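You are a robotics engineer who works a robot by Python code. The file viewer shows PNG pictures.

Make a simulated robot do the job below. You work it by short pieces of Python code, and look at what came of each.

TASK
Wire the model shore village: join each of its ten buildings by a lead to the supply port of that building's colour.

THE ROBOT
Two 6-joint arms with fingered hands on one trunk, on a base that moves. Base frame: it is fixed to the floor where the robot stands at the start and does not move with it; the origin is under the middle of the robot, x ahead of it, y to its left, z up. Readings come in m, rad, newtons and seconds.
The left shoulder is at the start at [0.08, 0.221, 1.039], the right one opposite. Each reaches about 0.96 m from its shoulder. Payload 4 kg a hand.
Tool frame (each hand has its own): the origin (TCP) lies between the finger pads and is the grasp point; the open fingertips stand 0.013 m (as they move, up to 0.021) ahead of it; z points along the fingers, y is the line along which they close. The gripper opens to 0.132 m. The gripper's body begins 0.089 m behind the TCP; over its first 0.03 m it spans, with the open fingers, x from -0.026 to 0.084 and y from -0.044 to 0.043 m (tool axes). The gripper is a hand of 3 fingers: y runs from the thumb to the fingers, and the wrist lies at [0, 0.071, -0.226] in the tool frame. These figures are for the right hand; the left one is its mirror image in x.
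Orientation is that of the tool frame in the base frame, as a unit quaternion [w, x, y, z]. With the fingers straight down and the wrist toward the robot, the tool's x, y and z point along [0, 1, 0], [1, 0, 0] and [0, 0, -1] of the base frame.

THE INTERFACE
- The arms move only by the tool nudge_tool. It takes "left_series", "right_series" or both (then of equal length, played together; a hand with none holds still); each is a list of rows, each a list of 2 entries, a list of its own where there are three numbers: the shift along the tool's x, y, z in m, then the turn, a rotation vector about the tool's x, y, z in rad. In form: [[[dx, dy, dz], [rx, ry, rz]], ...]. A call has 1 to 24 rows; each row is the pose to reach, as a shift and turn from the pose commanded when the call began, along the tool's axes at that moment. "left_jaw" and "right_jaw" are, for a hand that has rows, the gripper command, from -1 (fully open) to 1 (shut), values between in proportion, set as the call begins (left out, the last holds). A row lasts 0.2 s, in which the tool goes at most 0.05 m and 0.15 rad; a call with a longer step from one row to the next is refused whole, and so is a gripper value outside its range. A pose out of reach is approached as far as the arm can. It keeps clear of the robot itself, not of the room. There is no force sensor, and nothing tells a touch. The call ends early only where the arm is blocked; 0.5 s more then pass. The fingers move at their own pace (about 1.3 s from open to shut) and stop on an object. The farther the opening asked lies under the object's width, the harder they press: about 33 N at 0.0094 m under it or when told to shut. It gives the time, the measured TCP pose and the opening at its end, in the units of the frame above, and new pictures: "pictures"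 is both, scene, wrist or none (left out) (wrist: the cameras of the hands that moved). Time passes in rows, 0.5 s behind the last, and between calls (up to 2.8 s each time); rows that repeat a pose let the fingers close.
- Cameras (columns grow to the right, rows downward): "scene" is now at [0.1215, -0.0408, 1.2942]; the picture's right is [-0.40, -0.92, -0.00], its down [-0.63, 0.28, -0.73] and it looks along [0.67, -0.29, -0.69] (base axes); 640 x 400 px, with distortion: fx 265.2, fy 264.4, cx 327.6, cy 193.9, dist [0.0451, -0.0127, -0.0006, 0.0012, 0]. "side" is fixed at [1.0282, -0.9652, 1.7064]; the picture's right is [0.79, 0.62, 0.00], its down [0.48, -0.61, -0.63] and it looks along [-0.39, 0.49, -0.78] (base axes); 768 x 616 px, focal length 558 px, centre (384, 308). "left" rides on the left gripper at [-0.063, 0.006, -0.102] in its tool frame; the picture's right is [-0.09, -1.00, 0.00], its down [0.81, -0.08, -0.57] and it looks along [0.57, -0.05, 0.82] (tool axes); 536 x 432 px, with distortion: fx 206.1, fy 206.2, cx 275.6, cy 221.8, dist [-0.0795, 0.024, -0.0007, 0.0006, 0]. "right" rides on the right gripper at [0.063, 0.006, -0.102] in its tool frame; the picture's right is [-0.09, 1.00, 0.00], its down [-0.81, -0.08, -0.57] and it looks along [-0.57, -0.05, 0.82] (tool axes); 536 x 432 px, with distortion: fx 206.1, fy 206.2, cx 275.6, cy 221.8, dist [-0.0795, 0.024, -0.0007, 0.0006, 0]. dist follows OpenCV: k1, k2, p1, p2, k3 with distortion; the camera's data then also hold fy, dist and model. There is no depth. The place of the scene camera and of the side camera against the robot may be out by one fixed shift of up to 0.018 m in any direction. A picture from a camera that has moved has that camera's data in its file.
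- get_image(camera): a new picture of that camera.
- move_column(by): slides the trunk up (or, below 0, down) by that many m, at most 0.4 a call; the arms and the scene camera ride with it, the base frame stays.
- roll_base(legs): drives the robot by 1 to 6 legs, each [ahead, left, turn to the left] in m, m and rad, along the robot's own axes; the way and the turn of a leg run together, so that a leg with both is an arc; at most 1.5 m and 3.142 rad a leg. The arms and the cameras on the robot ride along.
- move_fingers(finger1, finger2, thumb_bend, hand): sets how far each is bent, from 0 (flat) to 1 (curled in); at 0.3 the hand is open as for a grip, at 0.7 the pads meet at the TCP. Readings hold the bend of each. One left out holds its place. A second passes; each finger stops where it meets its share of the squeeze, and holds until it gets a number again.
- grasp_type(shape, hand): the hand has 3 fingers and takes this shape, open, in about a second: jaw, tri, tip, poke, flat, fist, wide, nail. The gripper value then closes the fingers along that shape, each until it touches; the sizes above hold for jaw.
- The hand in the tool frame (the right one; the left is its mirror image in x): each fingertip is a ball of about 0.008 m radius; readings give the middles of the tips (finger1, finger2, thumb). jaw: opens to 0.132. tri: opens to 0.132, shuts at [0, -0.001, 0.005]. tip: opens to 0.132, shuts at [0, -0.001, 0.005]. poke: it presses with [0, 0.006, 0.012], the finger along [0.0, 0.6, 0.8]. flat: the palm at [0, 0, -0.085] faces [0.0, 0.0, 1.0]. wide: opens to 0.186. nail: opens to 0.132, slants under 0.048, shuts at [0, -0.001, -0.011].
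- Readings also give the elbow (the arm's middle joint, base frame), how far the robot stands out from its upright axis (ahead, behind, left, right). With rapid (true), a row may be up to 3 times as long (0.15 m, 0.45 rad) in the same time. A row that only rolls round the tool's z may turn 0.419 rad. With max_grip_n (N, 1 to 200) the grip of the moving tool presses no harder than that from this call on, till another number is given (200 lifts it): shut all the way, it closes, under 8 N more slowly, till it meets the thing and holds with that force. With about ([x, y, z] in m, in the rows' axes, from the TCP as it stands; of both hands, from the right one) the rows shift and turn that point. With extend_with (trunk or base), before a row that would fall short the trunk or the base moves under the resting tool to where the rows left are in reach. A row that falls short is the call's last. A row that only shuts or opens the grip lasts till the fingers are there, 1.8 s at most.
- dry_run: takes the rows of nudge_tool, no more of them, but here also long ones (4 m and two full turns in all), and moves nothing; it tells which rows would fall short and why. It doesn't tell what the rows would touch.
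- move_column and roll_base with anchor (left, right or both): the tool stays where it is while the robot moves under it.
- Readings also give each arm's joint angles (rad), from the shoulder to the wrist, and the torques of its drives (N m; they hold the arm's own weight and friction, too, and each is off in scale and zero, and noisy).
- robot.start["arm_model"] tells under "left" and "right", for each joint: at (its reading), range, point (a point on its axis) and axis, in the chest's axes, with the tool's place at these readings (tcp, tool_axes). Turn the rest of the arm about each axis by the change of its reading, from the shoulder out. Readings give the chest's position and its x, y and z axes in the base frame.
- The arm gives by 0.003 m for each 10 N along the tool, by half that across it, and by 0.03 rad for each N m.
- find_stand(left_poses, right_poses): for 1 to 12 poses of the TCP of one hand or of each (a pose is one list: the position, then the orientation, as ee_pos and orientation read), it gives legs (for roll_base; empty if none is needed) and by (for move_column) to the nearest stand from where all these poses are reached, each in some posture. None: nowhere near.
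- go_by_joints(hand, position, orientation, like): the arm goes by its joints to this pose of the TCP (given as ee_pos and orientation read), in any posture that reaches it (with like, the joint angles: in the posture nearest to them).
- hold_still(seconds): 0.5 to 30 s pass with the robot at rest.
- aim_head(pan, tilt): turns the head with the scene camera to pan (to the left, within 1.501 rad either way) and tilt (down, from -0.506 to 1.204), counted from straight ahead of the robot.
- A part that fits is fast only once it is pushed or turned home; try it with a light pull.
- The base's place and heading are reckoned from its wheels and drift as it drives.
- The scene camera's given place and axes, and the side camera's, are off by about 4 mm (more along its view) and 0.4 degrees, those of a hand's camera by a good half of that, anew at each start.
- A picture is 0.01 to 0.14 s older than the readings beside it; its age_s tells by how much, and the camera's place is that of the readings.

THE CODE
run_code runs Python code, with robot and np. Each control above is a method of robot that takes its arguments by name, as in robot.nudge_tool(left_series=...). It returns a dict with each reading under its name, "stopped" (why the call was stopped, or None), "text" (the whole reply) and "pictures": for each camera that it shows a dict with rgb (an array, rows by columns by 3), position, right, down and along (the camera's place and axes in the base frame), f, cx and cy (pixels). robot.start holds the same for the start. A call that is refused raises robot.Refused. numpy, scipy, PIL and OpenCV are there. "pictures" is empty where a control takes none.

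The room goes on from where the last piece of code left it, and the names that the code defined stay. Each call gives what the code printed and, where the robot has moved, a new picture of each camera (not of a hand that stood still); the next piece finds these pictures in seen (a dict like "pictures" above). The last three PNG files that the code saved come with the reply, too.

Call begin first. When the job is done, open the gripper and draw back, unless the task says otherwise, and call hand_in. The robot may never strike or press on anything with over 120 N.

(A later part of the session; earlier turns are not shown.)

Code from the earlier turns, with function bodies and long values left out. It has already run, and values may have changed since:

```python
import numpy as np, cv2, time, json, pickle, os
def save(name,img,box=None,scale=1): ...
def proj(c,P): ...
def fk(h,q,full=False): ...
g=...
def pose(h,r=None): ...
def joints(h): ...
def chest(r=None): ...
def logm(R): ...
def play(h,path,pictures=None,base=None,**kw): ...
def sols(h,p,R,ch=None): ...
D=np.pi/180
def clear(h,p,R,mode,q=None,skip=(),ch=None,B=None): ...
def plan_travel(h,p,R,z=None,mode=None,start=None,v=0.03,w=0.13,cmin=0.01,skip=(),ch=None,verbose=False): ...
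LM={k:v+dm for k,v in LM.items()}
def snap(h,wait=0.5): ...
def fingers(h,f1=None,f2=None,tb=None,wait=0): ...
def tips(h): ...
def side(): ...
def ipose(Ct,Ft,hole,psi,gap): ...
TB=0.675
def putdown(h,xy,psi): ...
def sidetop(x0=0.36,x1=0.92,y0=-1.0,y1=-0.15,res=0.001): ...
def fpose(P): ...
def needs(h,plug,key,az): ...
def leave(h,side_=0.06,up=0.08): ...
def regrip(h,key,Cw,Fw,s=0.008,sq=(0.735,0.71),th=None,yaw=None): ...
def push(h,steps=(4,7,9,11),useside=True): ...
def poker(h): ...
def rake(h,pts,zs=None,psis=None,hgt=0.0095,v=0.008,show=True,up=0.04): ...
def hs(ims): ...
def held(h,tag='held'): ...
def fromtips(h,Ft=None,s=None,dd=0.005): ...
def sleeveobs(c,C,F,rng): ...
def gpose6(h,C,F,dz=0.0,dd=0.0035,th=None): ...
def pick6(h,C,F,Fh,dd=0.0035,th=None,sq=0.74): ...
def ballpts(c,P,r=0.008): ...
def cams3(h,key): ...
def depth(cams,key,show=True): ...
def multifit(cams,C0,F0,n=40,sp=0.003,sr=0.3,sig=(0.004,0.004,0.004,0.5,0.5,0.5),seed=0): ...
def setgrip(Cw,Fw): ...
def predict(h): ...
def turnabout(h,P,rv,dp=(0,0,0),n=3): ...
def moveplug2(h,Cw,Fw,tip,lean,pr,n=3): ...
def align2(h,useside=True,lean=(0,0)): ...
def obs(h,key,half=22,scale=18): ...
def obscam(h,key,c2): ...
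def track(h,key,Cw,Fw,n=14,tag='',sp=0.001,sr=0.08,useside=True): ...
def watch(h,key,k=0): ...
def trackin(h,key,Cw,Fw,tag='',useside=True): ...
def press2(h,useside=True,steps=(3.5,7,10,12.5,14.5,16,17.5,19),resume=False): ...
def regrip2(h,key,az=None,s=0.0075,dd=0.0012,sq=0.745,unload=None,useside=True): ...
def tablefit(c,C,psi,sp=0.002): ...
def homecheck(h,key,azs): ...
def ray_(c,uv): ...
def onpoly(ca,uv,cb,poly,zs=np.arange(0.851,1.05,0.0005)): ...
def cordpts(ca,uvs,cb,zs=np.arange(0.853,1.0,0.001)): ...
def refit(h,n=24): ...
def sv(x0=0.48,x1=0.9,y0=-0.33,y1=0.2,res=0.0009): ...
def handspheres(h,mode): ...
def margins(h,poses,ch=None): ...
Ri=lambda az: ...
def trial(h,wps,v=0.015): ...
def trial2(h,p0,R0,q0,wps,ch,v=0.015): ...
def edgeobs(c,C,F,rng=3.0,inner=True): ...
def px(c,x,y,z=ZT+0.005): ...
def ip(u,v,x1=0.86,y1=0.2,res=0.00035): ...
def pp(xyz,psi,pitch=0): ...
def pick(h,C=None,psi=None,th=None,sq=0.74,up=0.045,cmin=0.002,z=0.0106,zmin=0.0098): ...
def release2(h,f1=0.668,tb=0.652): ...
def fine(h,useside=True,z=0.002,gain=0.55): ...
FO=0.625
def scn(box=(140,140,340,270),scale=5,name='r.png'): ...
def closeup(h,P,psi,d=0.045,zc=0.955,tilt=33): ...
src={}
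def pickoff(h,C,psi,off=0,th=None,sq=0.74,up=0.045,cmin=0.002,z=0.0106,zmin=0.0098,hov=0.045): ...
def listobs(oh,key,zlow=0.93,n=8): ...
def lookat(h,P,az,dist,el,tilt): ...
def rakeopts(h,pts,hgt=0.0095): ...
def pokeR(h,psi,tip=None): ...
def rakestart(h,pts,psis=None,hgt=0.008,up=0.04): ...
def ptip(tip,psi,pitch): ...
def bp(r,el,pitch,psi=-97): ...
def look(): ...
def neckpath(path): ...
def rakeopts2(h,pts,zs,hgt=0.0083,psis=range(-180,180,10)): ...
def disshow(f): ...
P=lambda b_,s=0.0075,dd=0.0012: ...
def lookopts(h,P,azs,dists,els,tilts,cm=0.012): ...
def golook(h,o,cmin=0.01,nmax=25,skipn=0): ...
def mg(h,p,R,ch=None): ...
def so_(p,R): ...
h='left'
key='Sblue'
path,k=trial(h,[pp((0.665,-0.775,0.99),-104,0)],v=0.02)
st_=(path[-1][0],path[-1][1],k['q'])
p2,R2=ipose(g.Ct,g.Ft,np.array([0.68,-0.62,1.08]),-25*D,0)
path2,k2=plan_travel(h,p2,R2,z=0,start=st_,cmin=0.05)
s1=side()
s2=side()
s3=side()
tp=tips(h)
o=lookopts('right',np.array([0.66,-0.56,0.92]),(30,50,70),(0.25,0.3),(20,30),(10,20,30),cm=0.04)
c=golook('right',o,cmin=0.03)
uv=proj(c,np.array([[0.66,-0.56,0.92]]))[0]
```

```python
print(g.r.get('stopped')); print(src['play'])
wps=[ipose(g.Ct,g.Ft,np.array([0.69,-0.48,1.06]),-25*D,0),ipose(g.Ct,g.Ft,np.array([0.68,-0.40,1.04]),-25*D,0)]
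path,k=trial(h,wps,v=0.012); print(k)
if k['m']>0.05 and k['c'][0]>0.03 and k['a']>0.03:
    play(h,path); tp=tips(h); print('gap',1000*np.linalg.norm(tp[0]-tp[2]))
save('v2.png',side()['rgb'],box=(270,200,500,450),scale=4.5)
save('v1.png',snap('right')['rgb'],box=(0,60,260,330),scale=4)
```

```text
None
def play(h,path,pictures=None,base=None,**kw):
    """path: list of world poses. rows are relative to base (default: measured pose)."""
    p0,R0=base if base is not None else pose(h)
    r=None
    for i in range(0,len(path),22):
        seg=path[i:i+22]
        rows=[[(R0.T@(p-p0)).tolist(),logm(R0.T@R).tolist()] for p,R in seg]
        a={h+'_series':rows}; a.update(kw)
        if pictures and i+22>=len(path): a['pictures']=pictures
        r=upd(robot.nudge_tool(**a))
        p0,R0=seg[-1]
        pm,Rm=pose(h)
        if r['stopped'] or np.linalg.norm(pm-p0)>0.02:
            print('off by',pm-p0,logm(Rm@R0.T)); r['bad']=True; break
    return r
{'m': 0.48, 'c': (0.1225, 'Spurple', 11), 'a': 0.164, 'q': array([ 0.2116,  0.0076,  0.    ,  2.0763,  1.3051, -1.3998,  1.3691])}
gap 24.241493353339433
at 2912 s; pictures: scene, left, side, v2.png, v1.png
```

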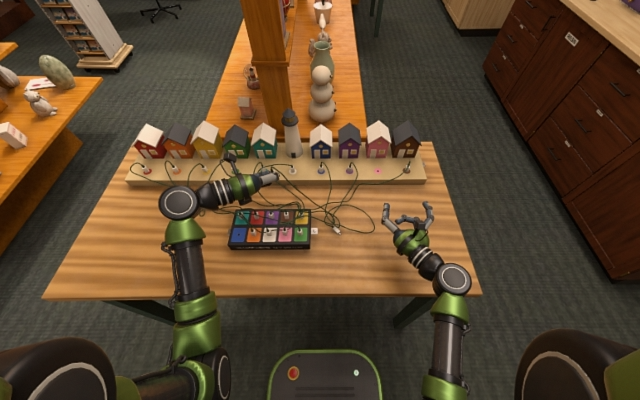

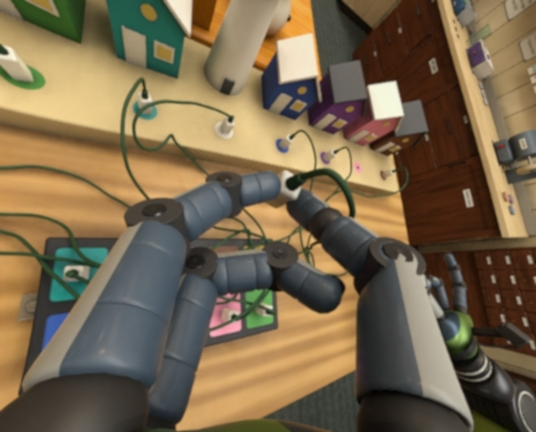

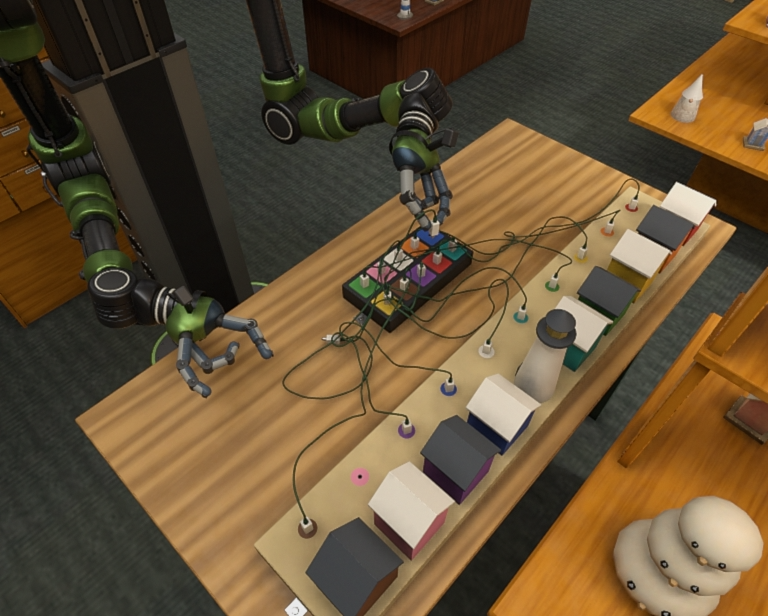

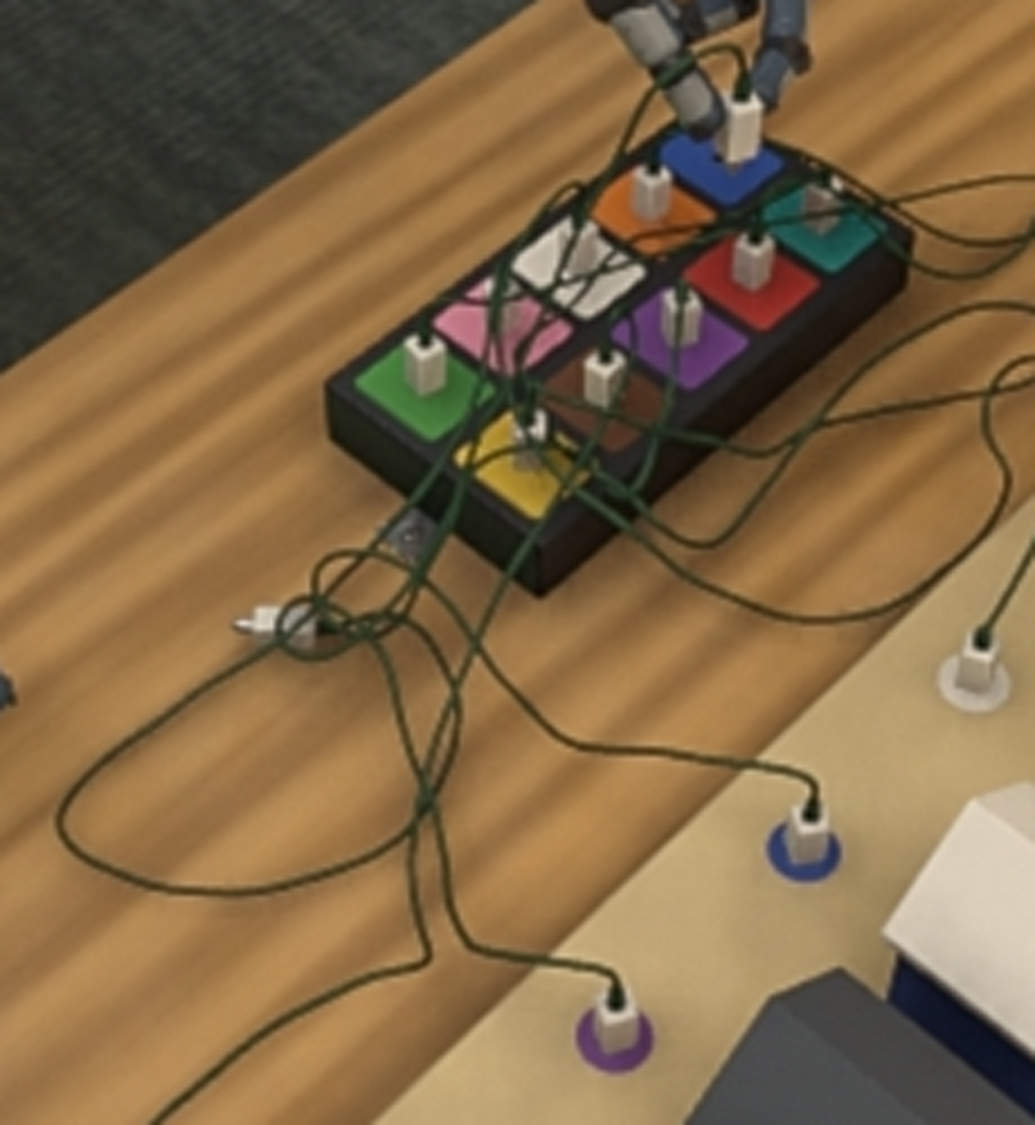

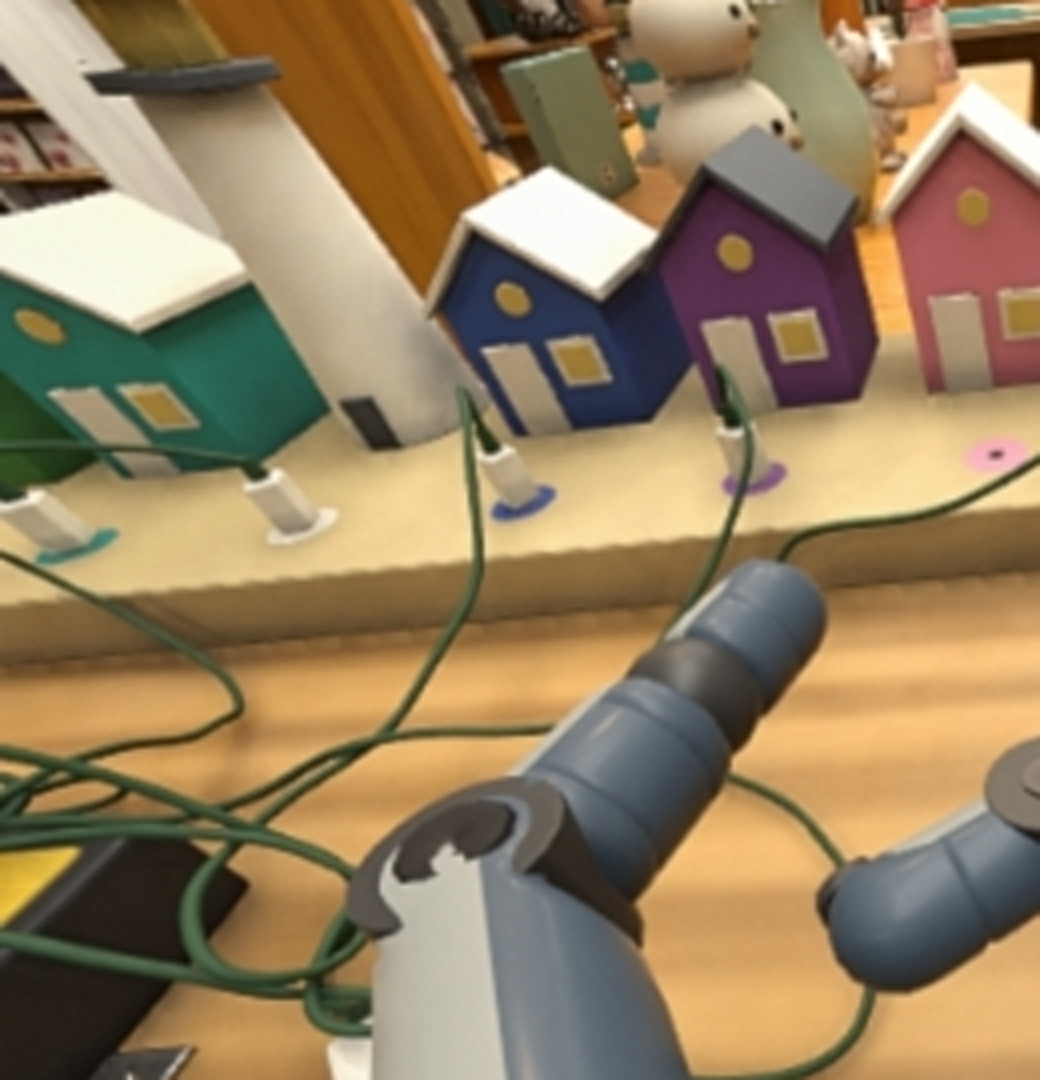

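```python
H=LM[key]
wps=[ipose(g.Ct,g.Ft,np.array([0.63,-0.31,1.01]),-25*D,0),ipose(g.Ct,g.Ft,H+[-0.005,0,0],-25*D,0.10),ipose(g.Ct,g.Ft,H+[-0.005,0,0],-25*D,0.06)]
path,k=trial(h,wps,v=0.01); print(k)
if k['m']>0.05 and k['c'][0]>0.02 and k['a']>0.03:
    play(h,path); tp=tips(h); print('gap',1000*np.linalg.norm(tp[0]-tp[2]))
save('v2.png',side()['rgb'],box=(270,170,500,450),scale=4.3)
```

```text
{'m': 0.207, 'c': (0.05, 'Sorange', 14), 'a': 0.258, 'q': array([ 0.6851, -0.1749,  0.    ,  1.9917,  1.4762, -1.7902,  1.0346])}
gap 24.241493353339433
at 2919 s; pictures: scene, left, side, v2.png
```

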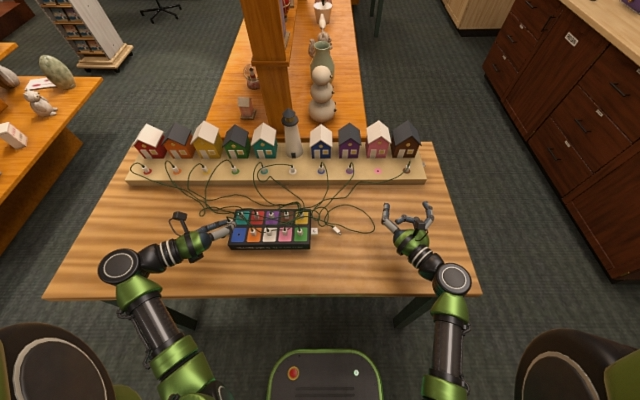

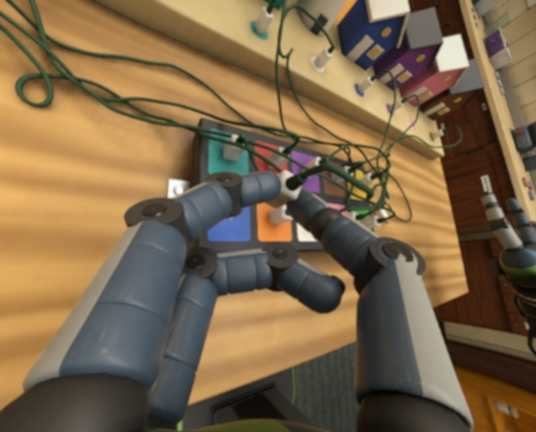

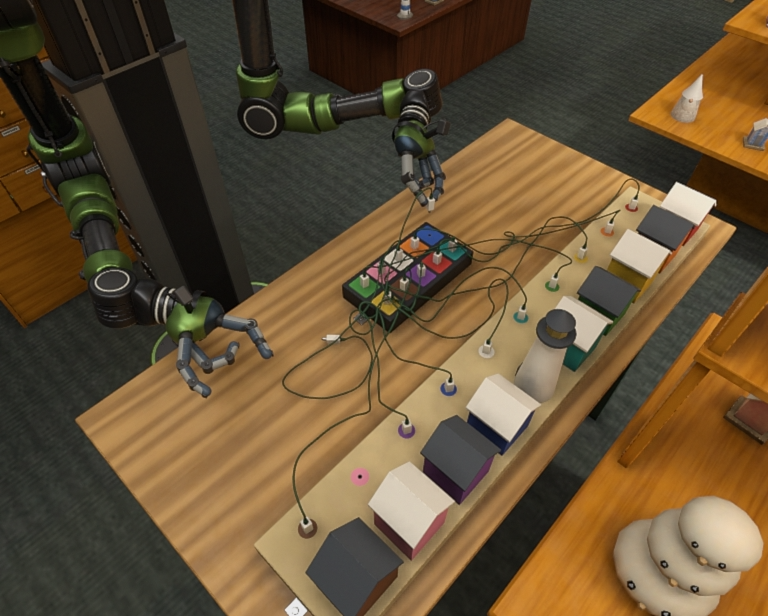

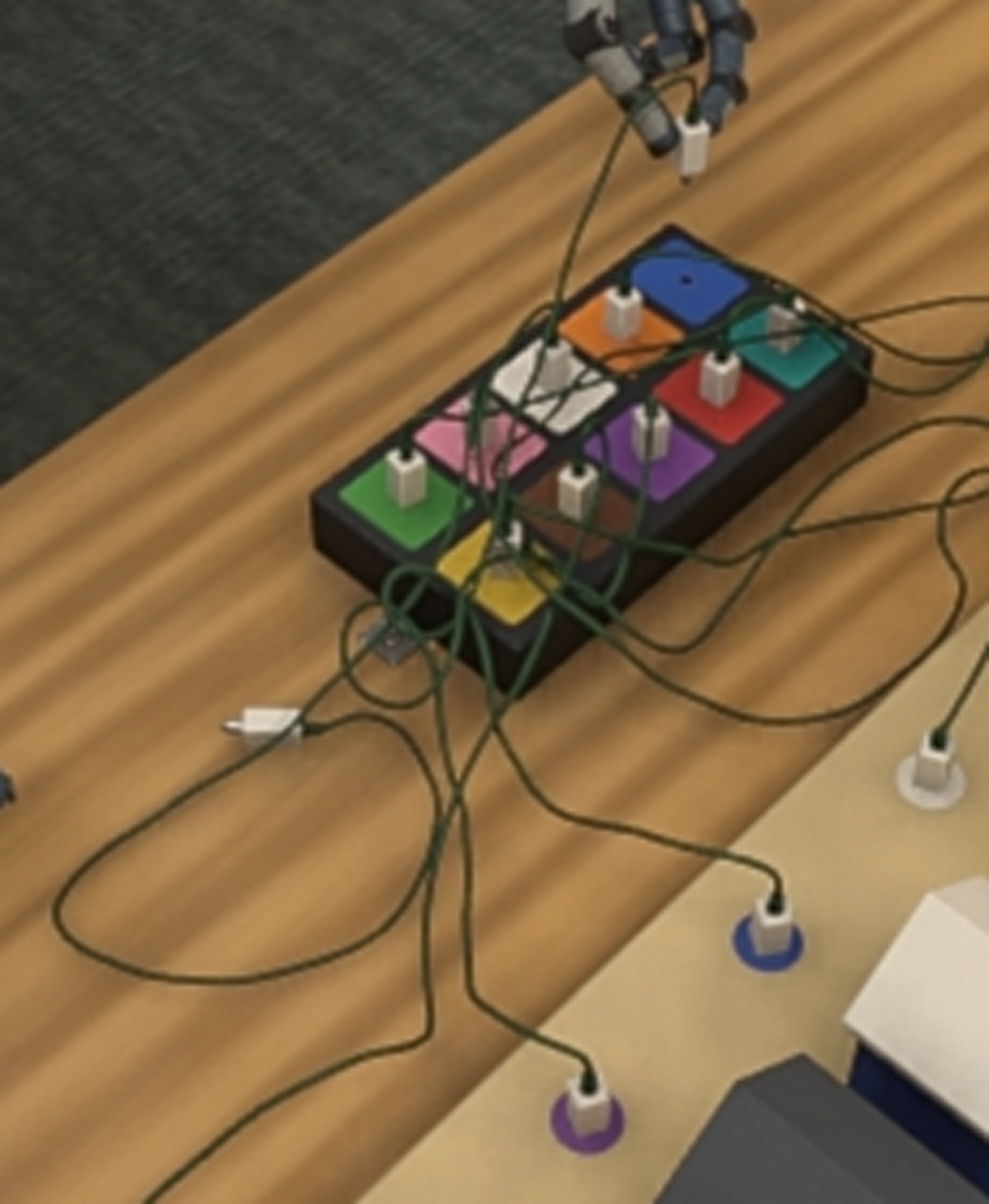

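```python
path,k=trial(h,[ipose(g.Ct,g.Ft,H+[-0.003,0,0],-25*D,0.03)],v=0.01); print(k); play(h,path)
fingers('right',FO,None,TB)
O=listobs('right',key,0.885,8)
print(joints('right').round(2), g.r['right_elbow'] if 'right_elbow' in g.r else [k for k in g.r])
```

```text
{'m': 0.23, 'c': (0.028, 'Sorange', 14), 'a': 0.257, 'q': array([ 0.681 , -0.1772,  0.    ,  1.906 ,  1.4562, -1.777 ,  0.9457])}
0 4.9 {'daz': 80, 'el': 40, 'dist': 0.18, 'fam': 'i', 't': 30, 'dy': 30, 'm': 0.91, 'a': 0.042, 'cl': (0.036127327650573186, 'supply', 2)} cam [ 0.46  -0.303  1.007] low [ 0.487 -0.246  0.898] 0.89
1 5.0 {'daz': 95, 'el': 40, 'dist': 0.18, 'fam': 'i', 't': 30, 'dy': 30, 'm': 0.66, 'a': 0.046, 'cl': (0.028314652221392084, 'supply', 3)} cam [ 0.474 -0.336  1.007] low [ 0.486 -0.274  0.898] 0.89
2 5.1 {'daz': 80, 'el': 32, 'dist': 0.21, 'fam': 'i', 't': 30, 'dy': 30, 'm': 0.82, 'a': 0.072, 'cl': (0.03461871851547794, 'table', 14)} cam [ 0.421 -0.315  1.002] low [ 0.448 -0.258  0.894] 0.886
3 5.1 {'daz': 95, 'el': 32, 'dist': 0.21, 'fam': 'i', 't': 10, 'dy': 0, 'm': 0.92, 'a': 0.043, 'cl': (0.03883937553384832, 'supply', 0)} cam [ 0.44  -0.357  1.002] low [ 0.362 -0.483  0.961] 0.901
4 5.2 {'daz': 95, 'el': 32, 'dist': 0.21, 'fam': 'i', 't': 30, 'dy': 30, 'm': 0.66, 'a': 0.077, 'cl': (0.03461871851547794, 'table', 14)} cam [ 0.44  -0.357  1.002] low [ 0.452 -0.295  0.894] 0.886
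5 5.3 {'daz': 95, 'el': 32, 'dist': 0.21, 'fam': 'i', 't': 30, 'dy': 0, 'm': 0.75, 'a': 0.083, 'cl': (0.03461871851547794, 'table', 14)} cam [ 0.44  -0.357  1.002] low [ 0.481 -0.309  0.894] 0.886
6 5.5 {'daz': 80, 'el': 32, 'dist': 0.21, 'fam': 'i', 't': 30, 'dy': 0, 'm': 0.76, 'a': 0.073, 'cl': (0.03461871851547794, 'table', 14)} cam [ 0.421 -0.315  1.002] low [ 0.473 -0.279  0.894] 0.886
7 5.5 {'daz': 80, 'el': 25, 'dist': 0.25, 'fam': 'i', 't': 10, 'dy': 30, 'm': 0.9, 'a': 0.074, 'cl': (0.04712384368734311, 'table', 11)} cam [ 0.375 -0.329  0.997] low [ 0.331 -0.47   0.955] 0.895
[ 0.32 -0.39  0.    2.01  1.4  -0.99  0.2 ] [0.0303, -0.6503, 1.0414]
at 2921 s; pictures: scene, right, left, side
```

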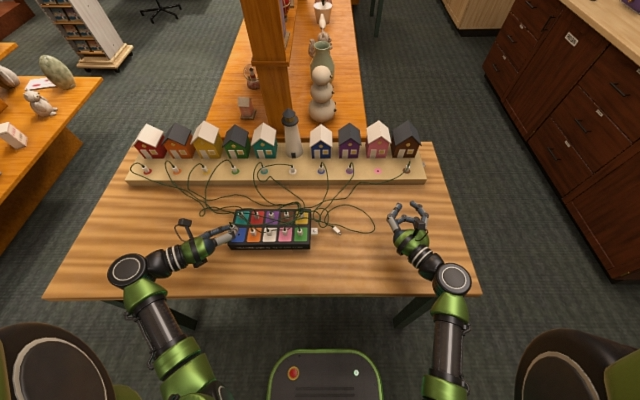

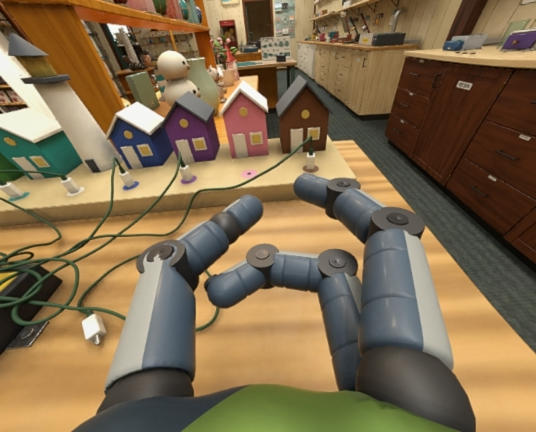

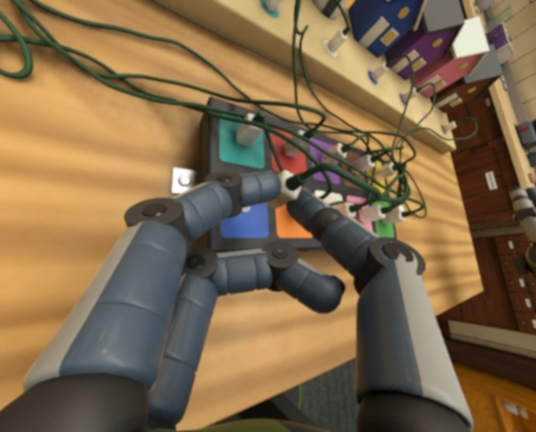

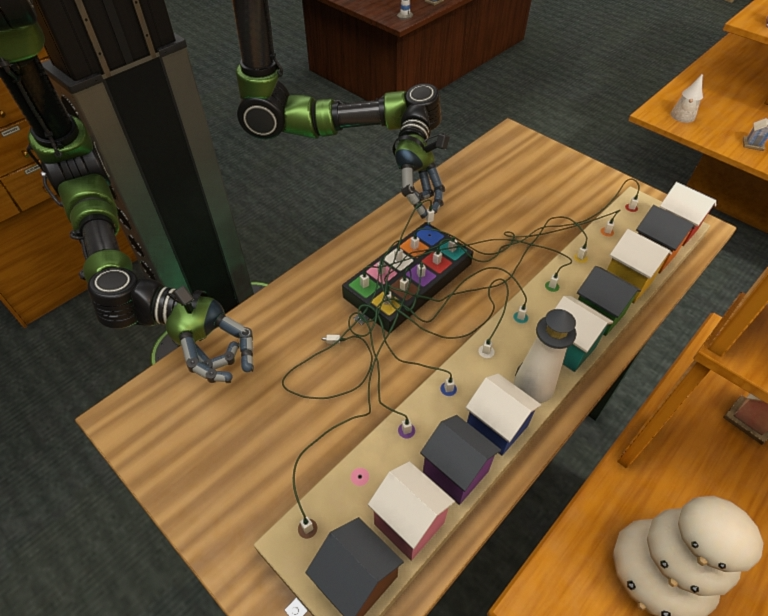

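```python
def dry(h,path):
    p0,R0=pose(h); idx=np.unique(np.linspace(0,len(path)-1,min(24,len(path))).round().astype(int))
    rows=[[(R0.T@(path[i][0]-p0)).tolist(),logm(R0.T@path[i][1]).tolist()] for i in idx]
    return robot.dry_run(**{h+'_series':rows})['text']
PL_={}
for i in (2,3,4,7):
    path,k=plan_travel('right',*O[i],cmin=0.02,z=1.03)
    if path: PL_[i]=path; print(i,k['m'],k['c'],k['a'],k['q'].round(2),dry('right',path)[:400])
    else: print(i,'none')
```

```text
2 0.26 (0.0346, 'table', 14) 0.023 [-0.87 -0.11  0.    1.75  1.02 -0.92  0.76] right hand would fall short: row 3 (row 3: the arm would meet the robot's body; short by 0.027 m and 0.052 rad; another posture of the arm reaches the last pose; with extend_with the robot looks for a place from which the rows are in reach)
right fingertips at the last pose, as now bent (base frame): [[0.476, -0.277, 0.903], [0.408, -0.287, 0.907], [0.446, -0.258, 0.893]]
3 none
4 0.288 (0.0346, 'table', 14) 0.041 [-0.66 -0.07  0.    1.7   1.15 -1.35  0.52] right hand would fall short: row 3, 4, 5, 6, 7, 8, 9, 10, 11, 12, 13, 14, 15, 16, 17, 18, 19, 20, 21, 22, 23 (row 3: the arm would meet the robot's body; short by 0.026 m and 0.07 rad; another posture of the arm reaches the last pose; with extend_with the robot looks for a place from which the rows are in reach)
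right fingertips at the last pose, as now bent (base frame): [[0.484, -0.306, 0.903], 
7 0.333 (0.0471, 'table', 11) 0.029 [-0.95 -0.19  0.    1.66  1.48 -0.69  0.12] right hand would fall short: row 3, 4, 5, 6, 7, 8, 9, 10, 11, 12, 13, 14, 15, 16, 17, 18, 19, 20, 21, 22, 23, 24 (row 3: the arm would meet the robot's body; short by 0.026 m and 0.052 rad; another posture of the arm reaches the last pose; with extend_with the robot looks for a place from which the rows are in reach)
right fingertips at the last pose, as now bent (base frame): [[0.45, -0.269, 0.92
at 2921 s; pictures: scene, side
```

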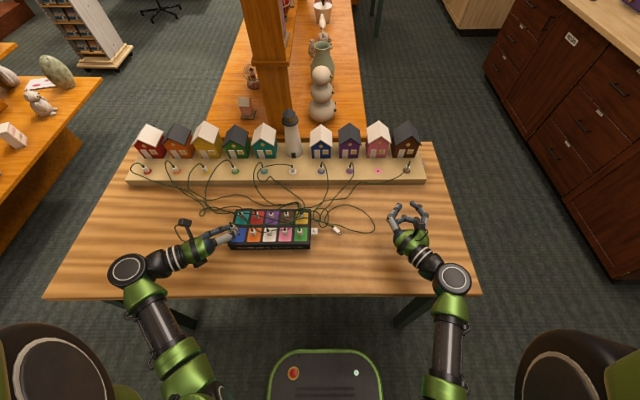

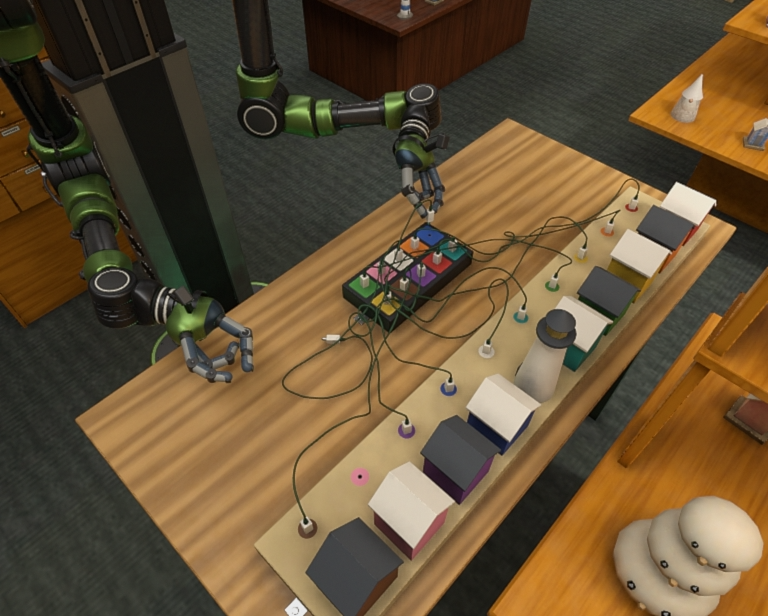

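```python
def elb(h,q): return fk(h,q,True)[2][2].round(3)
print('now',elb('right',joints('right')), fk('right',joints('right'),True)[2].round(3))
c0,Rc=chest()
for dz in (0,0.06,0.12,0.17):
    ch=(c0+[0,0,dz],Rc)
    print(dz,'left',mg('left',*pose('left'),ch),mg('left',*ipose(g.Ct,g.Ft,H,-25*D,-0.01),ch))
    for i,(p,R) in enumerate(O):
        s=[(m,q) for m,q in sols('right',p,R,ch) if q[5]<0]
        if s: print('   ',i,round(s[0][0],2),elb('right',s[0][1]))
```

```text
now [-0.025 -0.185 -0.361] [[ 0.078 -0.219  0.104]
 [ 0.078 -0.219  0.001]
 [-0.025 -0.185 -0.361]
 [ 0.08  -0.22  -0.394]
 [ 0.301 -0.295 -0.383]
 [ 0.356 -0.253 -0.392]]
0 left (0.23, 1.9) (0.25, 1.78)
    0 0.91 [ 0.1   -0.197 -0.375]
    1 0.66 [ 0.12  -0.188 -0.373]
    2 0.82 [ 0.076 -0.223 -0.376]
    3 0.92 [ 0.064 -0.236 -0.376]
    4 0.66 [ 0.088 -0.213 -0.376]
    5 0.75 [ 0.056 -0.245 -0.375]
    6 0.76 [ 0.072 -0.232 -0.376]
    7 0.9 [ 0.059 -0.247 -0.375]
0.06 left (0.25, 1.72) (0.28, 1.58)
    0 1.04 [ 0.105 -0.191 -0.374]
    1 0.73 [ 0.126 -0.183 -0.371]
    2 0.99 [ 0.081 -0.217 -0.376]
    3 1.02 [ 0.075 -0.224 -0.376]
    4 0.73 [ 0.094 -0.208 -0.376]
    5 0.94 [ 0.062 -0.239 -0.375]
    6 0.76 [ 0.076 -0.225 -0.376]
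    7 0.92 [ 0.069 -0.232 -0.376]
0.12 left (0.28, 1.51) (0.31, 1.34)
    0 1.04 [ 0.119 -0.176 -0.372]
    1 0.79 [ 0.143 -0.17  -0.367]
    2 0.99 [ 0.094 -0.202 -0.376]
    3 0.81 [ 0.095 -0.201 -0.375]
    4 0.79 [ 0.11  -0.195 -0.374]
    5 1.01 [ 0.074 -0.225 -0.376]
    6 0.76 [ 0.085 -0.207 -0.376]
    7 0.92 [ 0.088 -0.207 -0.376]
0.17 left (0.31, 1.3) (0.35, 1.1)
    0 0.91 [ 0.14  -0.153 -0.365]
    1 0.81 [ 0.17  -0.149 -0.358]
    2 0.99 [ 0.112 -0.18  -0.373]
    3 0.58 [ 0.125 -0.167 -0.37 ]
    4 0.84 [ 0.134 -0.177 -0.37 ]
    5 1.01 [ 0.092 -0.204 -0.376]
    6 0.39 [ 0.097 -0.182 -0.374]
    7 0.75 [ 0.114 -0.17  -0.371]
at 2921 s; pictures: none, as the robot has not moved
```

```python
p0,R0=pose('right'); print(p0)
for i in (2,4,7):
    p,R=O[i]
    wps=[(p0+[0.06,0,0.10],R0),(np.array([0.56,-0.55,1.08]),R),(p+[0,-0.08,0.08],R),(p,R)]
    path,k=trial('right',wps,v=0.03); PL_[i]=path; print(i,k['m'],k['c'],k['a'],dry('right',path)[:200])
```

```text
[ 0.5737 -0.7647  0.9825]
2 0.102 (0.0346, 'table', 14) 0.066 every row is in reach
right fingertips at the last pose, as now bent (base frame): [[0.476, -0.277, 0.903], [0.408, -0.287, 0.907], [0.446, -0.258, 0.893]]
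4 -0.121 (0.0346, 'table', 14) 0.075 right hand would fall short: row 13, 14, 15, 16 (row 13: joint 5 at its end (1 is at the shoulder); short by 0.015 m and 0.087 rad; another posture of the arm reaches the last pose; with extend_with t
7 0.252 (0.0471, 'table', 11) 0.07 every row is in reach
right fingertips at the last pose, as now bent (base frame): [[0.45, -0.269, 0.927], [0.383, -0.278, 0.912], [0.423, -0.248, 0.915]]
at 2921 s; pictures: scene, side
```

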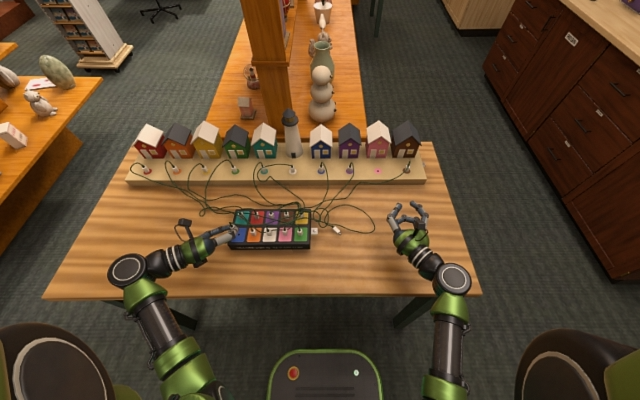

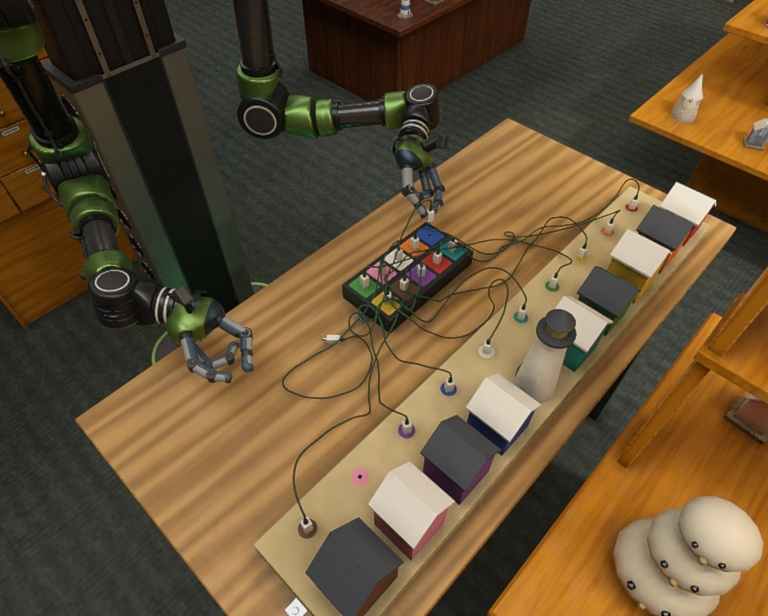

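```python
play('right',PL_[2]); g.useobs=True
Cw,Fw=track(h,key,*predict(h),useside=False); setgrip(Cw,Fw); save('m.png',g.im,scale=1.5)
c=g.co; uv=proj(c,np.array([H+[0,0,0.025]]))[0]
save('v1.png',c['rgb'],box=(int(uv[0]-70),int(uv[1]-70),int(uv[0]+70),int(uv[1]+60)),scale=7)
```

```text
sc 27 [21, 16, 8] n4 tip [-3.8 -0.7 28.8] lean [-0.2 -3.5] tips [[-7.6, 12.0, -4.6], [-6.4, -12.2, -4.8]] hz 57.6 gap 24.2 tq [8.2 9. ]
at 2928 s; pictures: scene, right, side, m.png, v1.png
```

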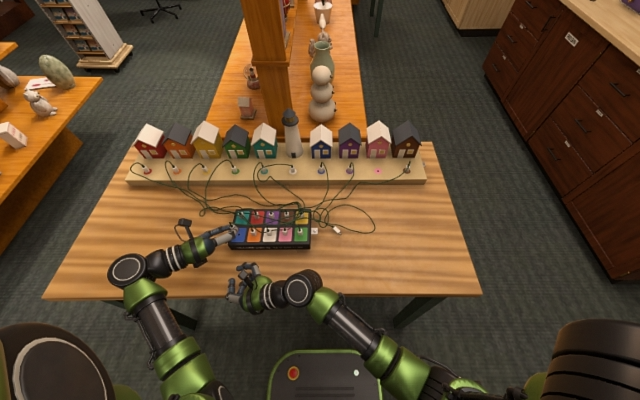

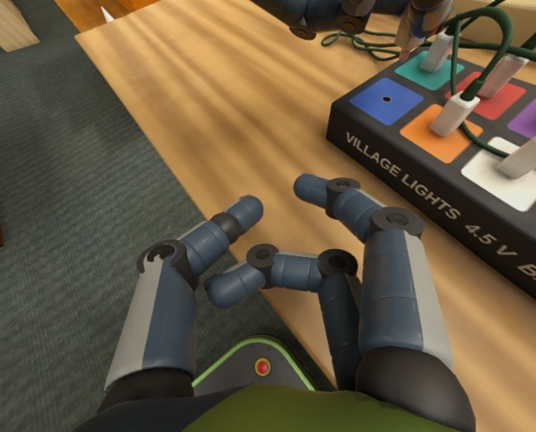

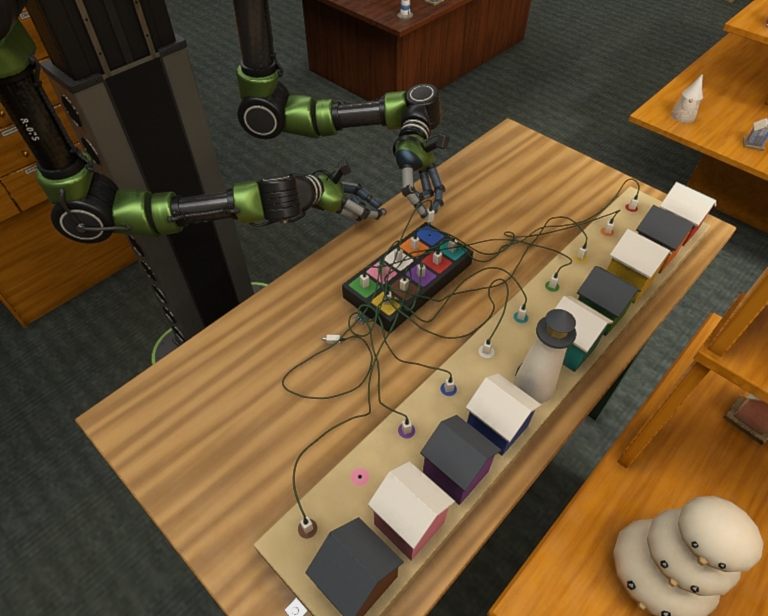

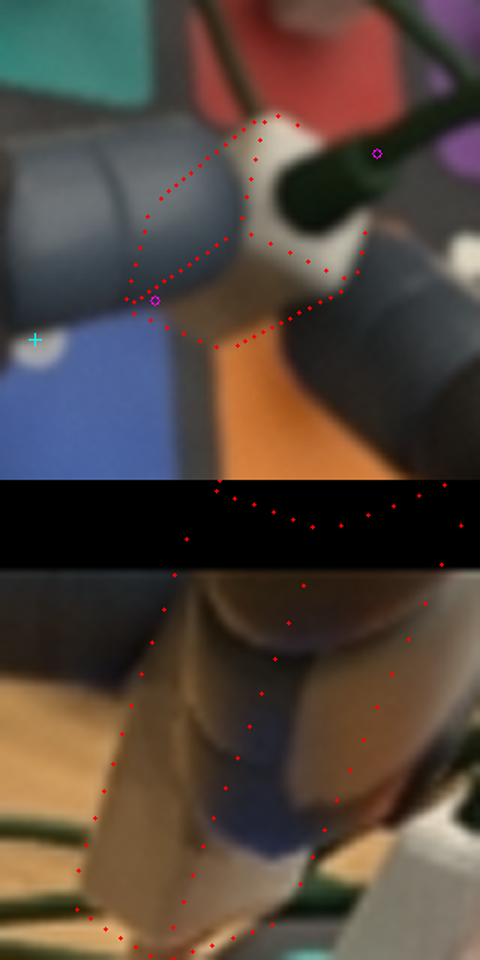

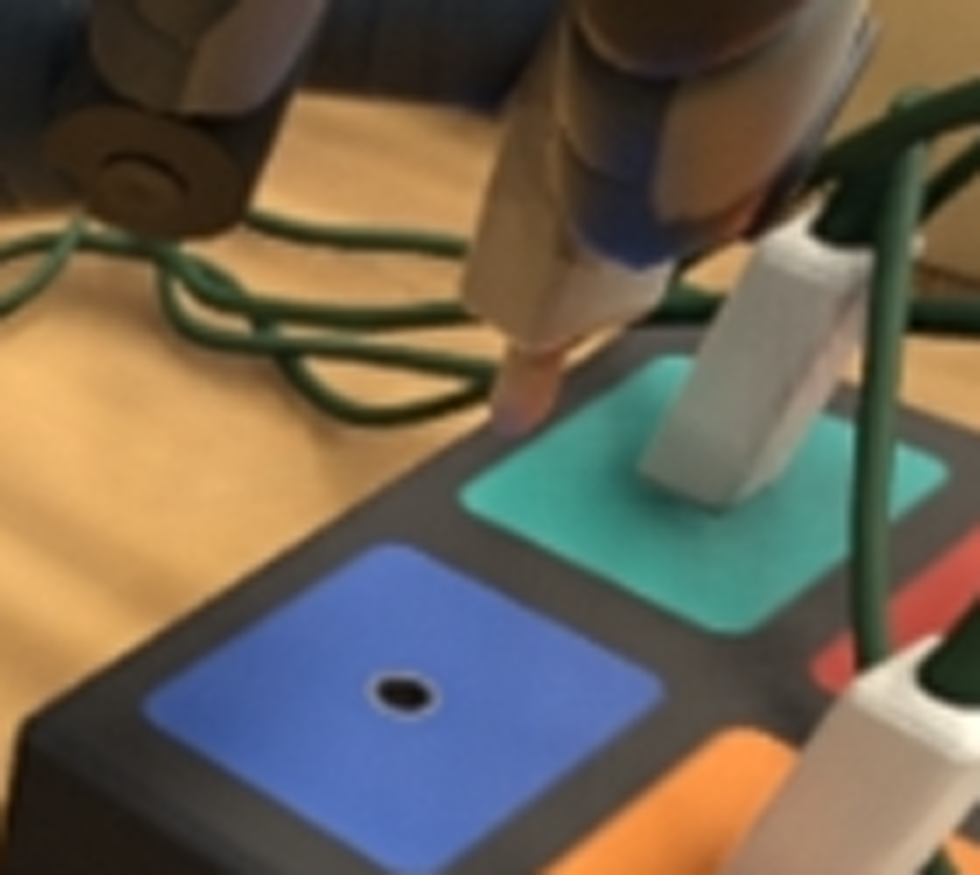

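```python
moveplug2(h,Cw,Fw,H+[0,0,0.012],(0,0),g.c2['pose'],n=3)
Cw,Fw=track(h,key,*predict(h),useside=False); setgrip(Cw,Fw)
moveplug2(h,Cw,Fw,H+[0,0,0.005],(0,0),g.c2['pose'],n=3); print(fine(h,useside=False)); save('m.png',g.im,scale=1.5)
p,R=pose(h); print('clear at home',clear(h,p-[0,0,g.err[2]+0.0092],R,'pinch'),clear(h,p-[0,0,g.err[2]+0.0092],R,'pinch',skip=('supply',)))
```

```text
sc 26 [21, 12, 7] n13 tip [ 1.8 -0.1 12. ] lean [ 2.7 -0.3] tips [[-7.4, 12.0, -4.3], [-6.7, -12.3, -5.0]] hz 40.7 gap 24.2 tq [7.8 8.5]
 sc 29 [20, 11, 8] n13 tip [-0.9  0.   5.4] lean [ 0.1 -0.6] tips [[-7.0, 11.7, -4.2], [-6.1, -12.5, -4.4]] hz 33.9 gap 24.2 tq [8.  8.8]
 sc 28 [19, 10, 8] n11 tip [-0.9  0.3  4.8] lean [-0.1 -0.8] tips [[-6.9, 11.7, -3.9], [-5.9, -12.5, -4.5]] hz 33.2 gap 24.2 tq [7.9 9.1]
 sc 27 [20, 10, 8] n13 tip [ 0.1 -0.4  2.5] lean [-0.8 -0.5] tips [[-6.9, 11.8, -4.0], [-5.9, -12.5, -4.6]] hz 30.9 gap 24.2 tq [8.2 8.7]
True
clear at home (0.010998261851735882, 'supply', 11) (0.016332381519081868, 'Sorange', 16)
at 2934 s; pictures: scene, left, side, m.png
```

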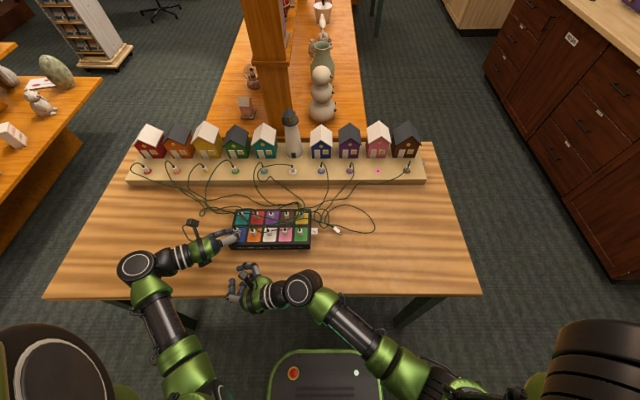

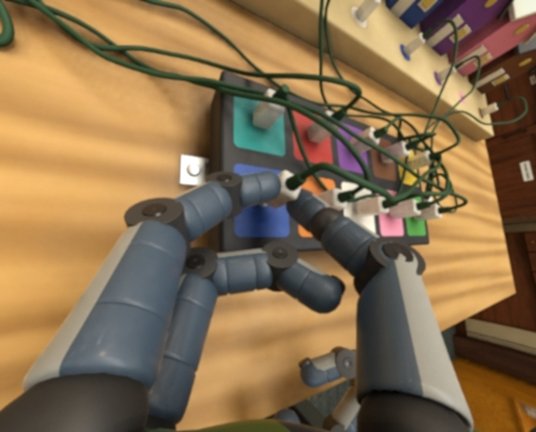

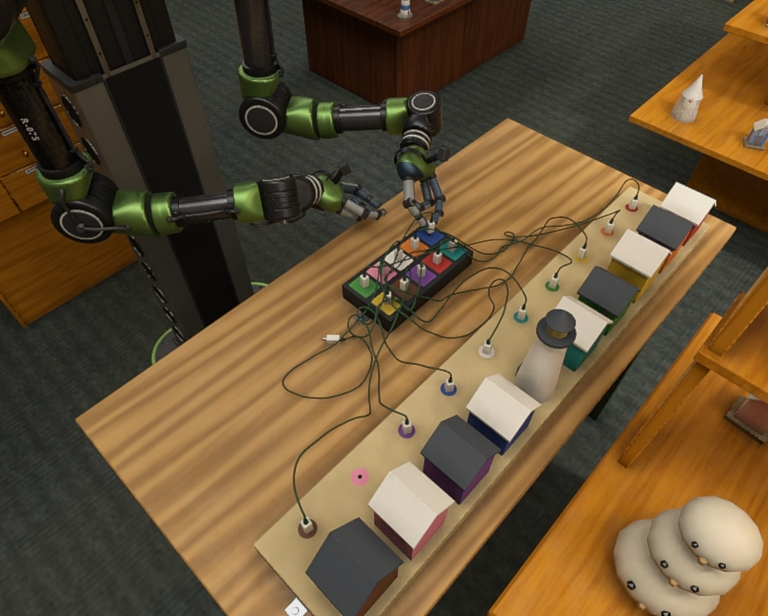

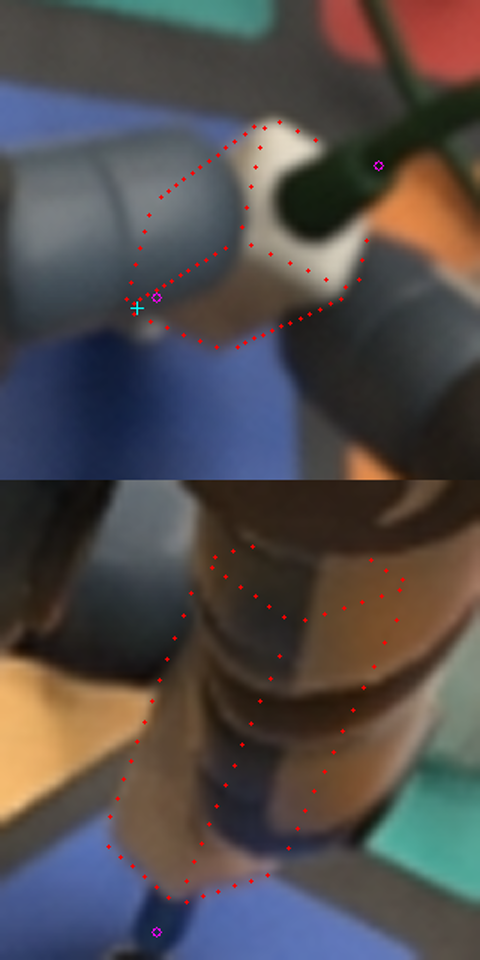

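```python
ok=press2(h,useside=False); print(ok,g.pressed,g.dz)
```

```text
3.5 sc 17 n6 tip [-0.2  0.2 -1.7] lean [-0.  -1.5] yaw -25 tips [[-6.1, 12.0, -4.0], [-4.9, -12.2, -3.9]] hz 25.8 gap 24.2 tq [7.2 7.8]
 7.0 sc 18 n5 tip [-0.1  0.1 -3.5] lean [ 1.  -1.7] yaw -24 tips [[-7.2, 11.5, -4.1], [-5.6, -13.0, -5.7]] hz 24.7 gap 24.6 tq [5.6 6.1]
10.0 sc 20 n1 tip [-0.1 -0.  -4.5] lean [ 4. -2.] yaw -23 tips [[-5.5, 11.6, -4.1], [-4.5, -13.1, -5.6]] hz 22.0 gap 24.8 tq [4.6 5.3]
12.5 sc 17 n6 tip [ 0.2 -0.  -5.4] lean [3.6 0.4] yaw -23 tips [[-1.6, 12.3, -5.1], [-1.0, -12.3, -4.8]] hz 17.6 gap 24.6 tq [6.8 6. ]
SLIPPING
False 12.5 -10.868343652724155
at 2939 s; pictures: scene, left, side, m.png
```

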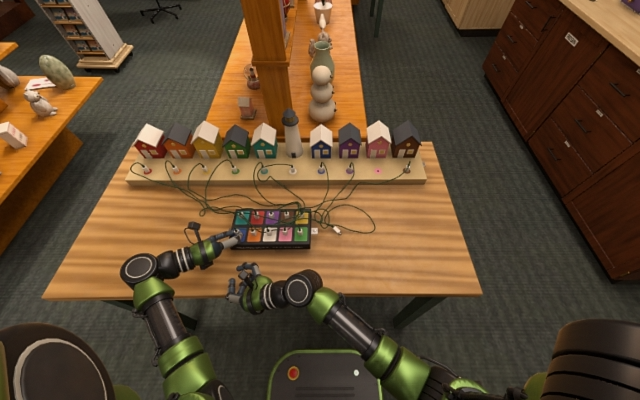

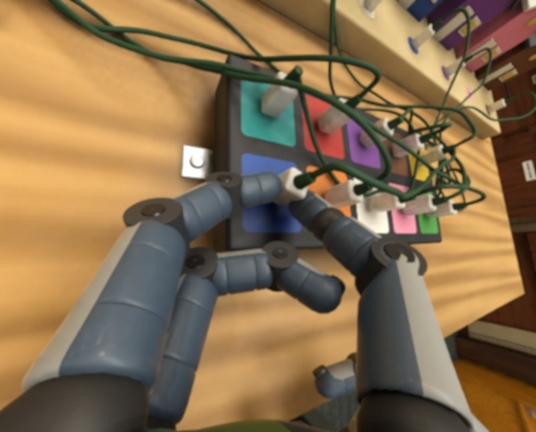

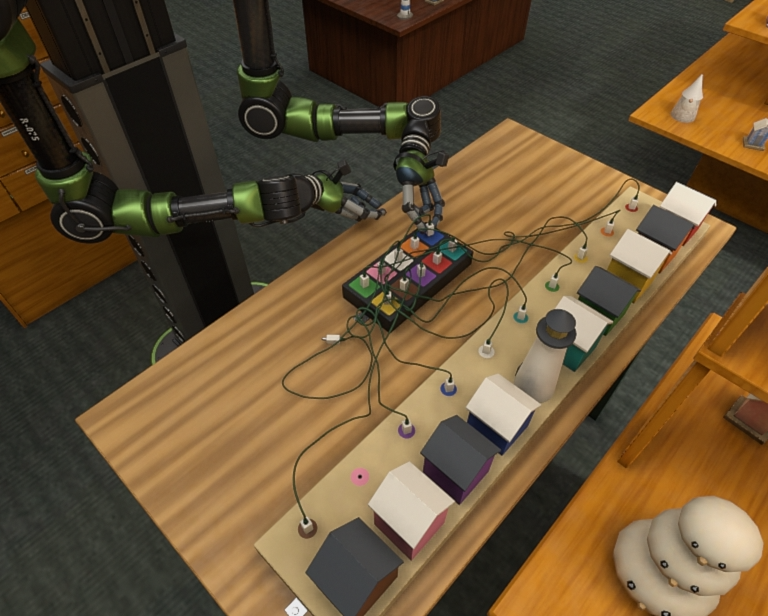

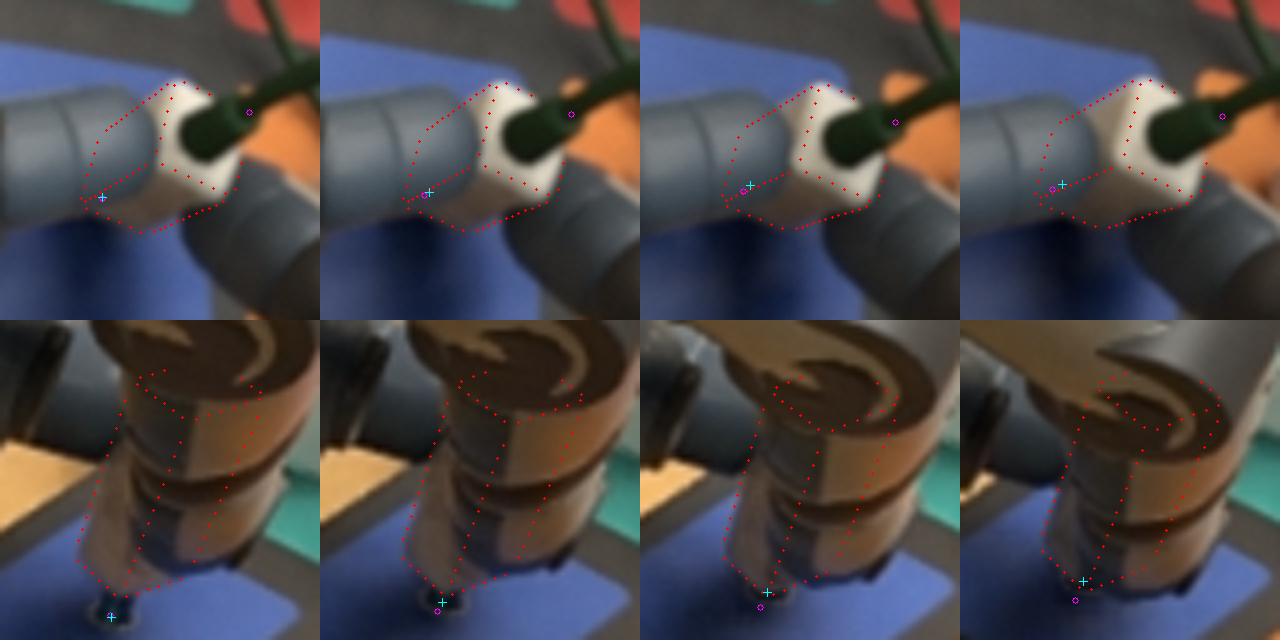

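```python
regrip2(h,key,az=-24*D,sq=0.77,unload=0,useside=False); print(g.r[h+'_bend'])
```

```text
loose sc 26 n6 tip [ 0.   0.5 -5.2] lean [3.5 1.9] yaw -26 tips [[5.8, 18.1, -2.7], [-2.2, -16.7, -4.8]] hz 14.8 gap 35.7 tq [8.  8.5]
thumb err [ 0.1  1.9 -0.4]
thumb err [ 0.   0.6 -0.7]
thumb err [0.2 0.4 0.6]
regrip sc 23 n6 tip [-0.2  0.  -4.5] lean [2.4 4.5] yaw -23 tips [[-8.9, 13.3, -0.3], [-7.6, -12.3, 0.1]] hz 25.6 gap 25.7 tq [6.2 8.9]
[0.72, 1.0, 0.67]
at 2950 s; pictures: scene, left, side, m.png
```

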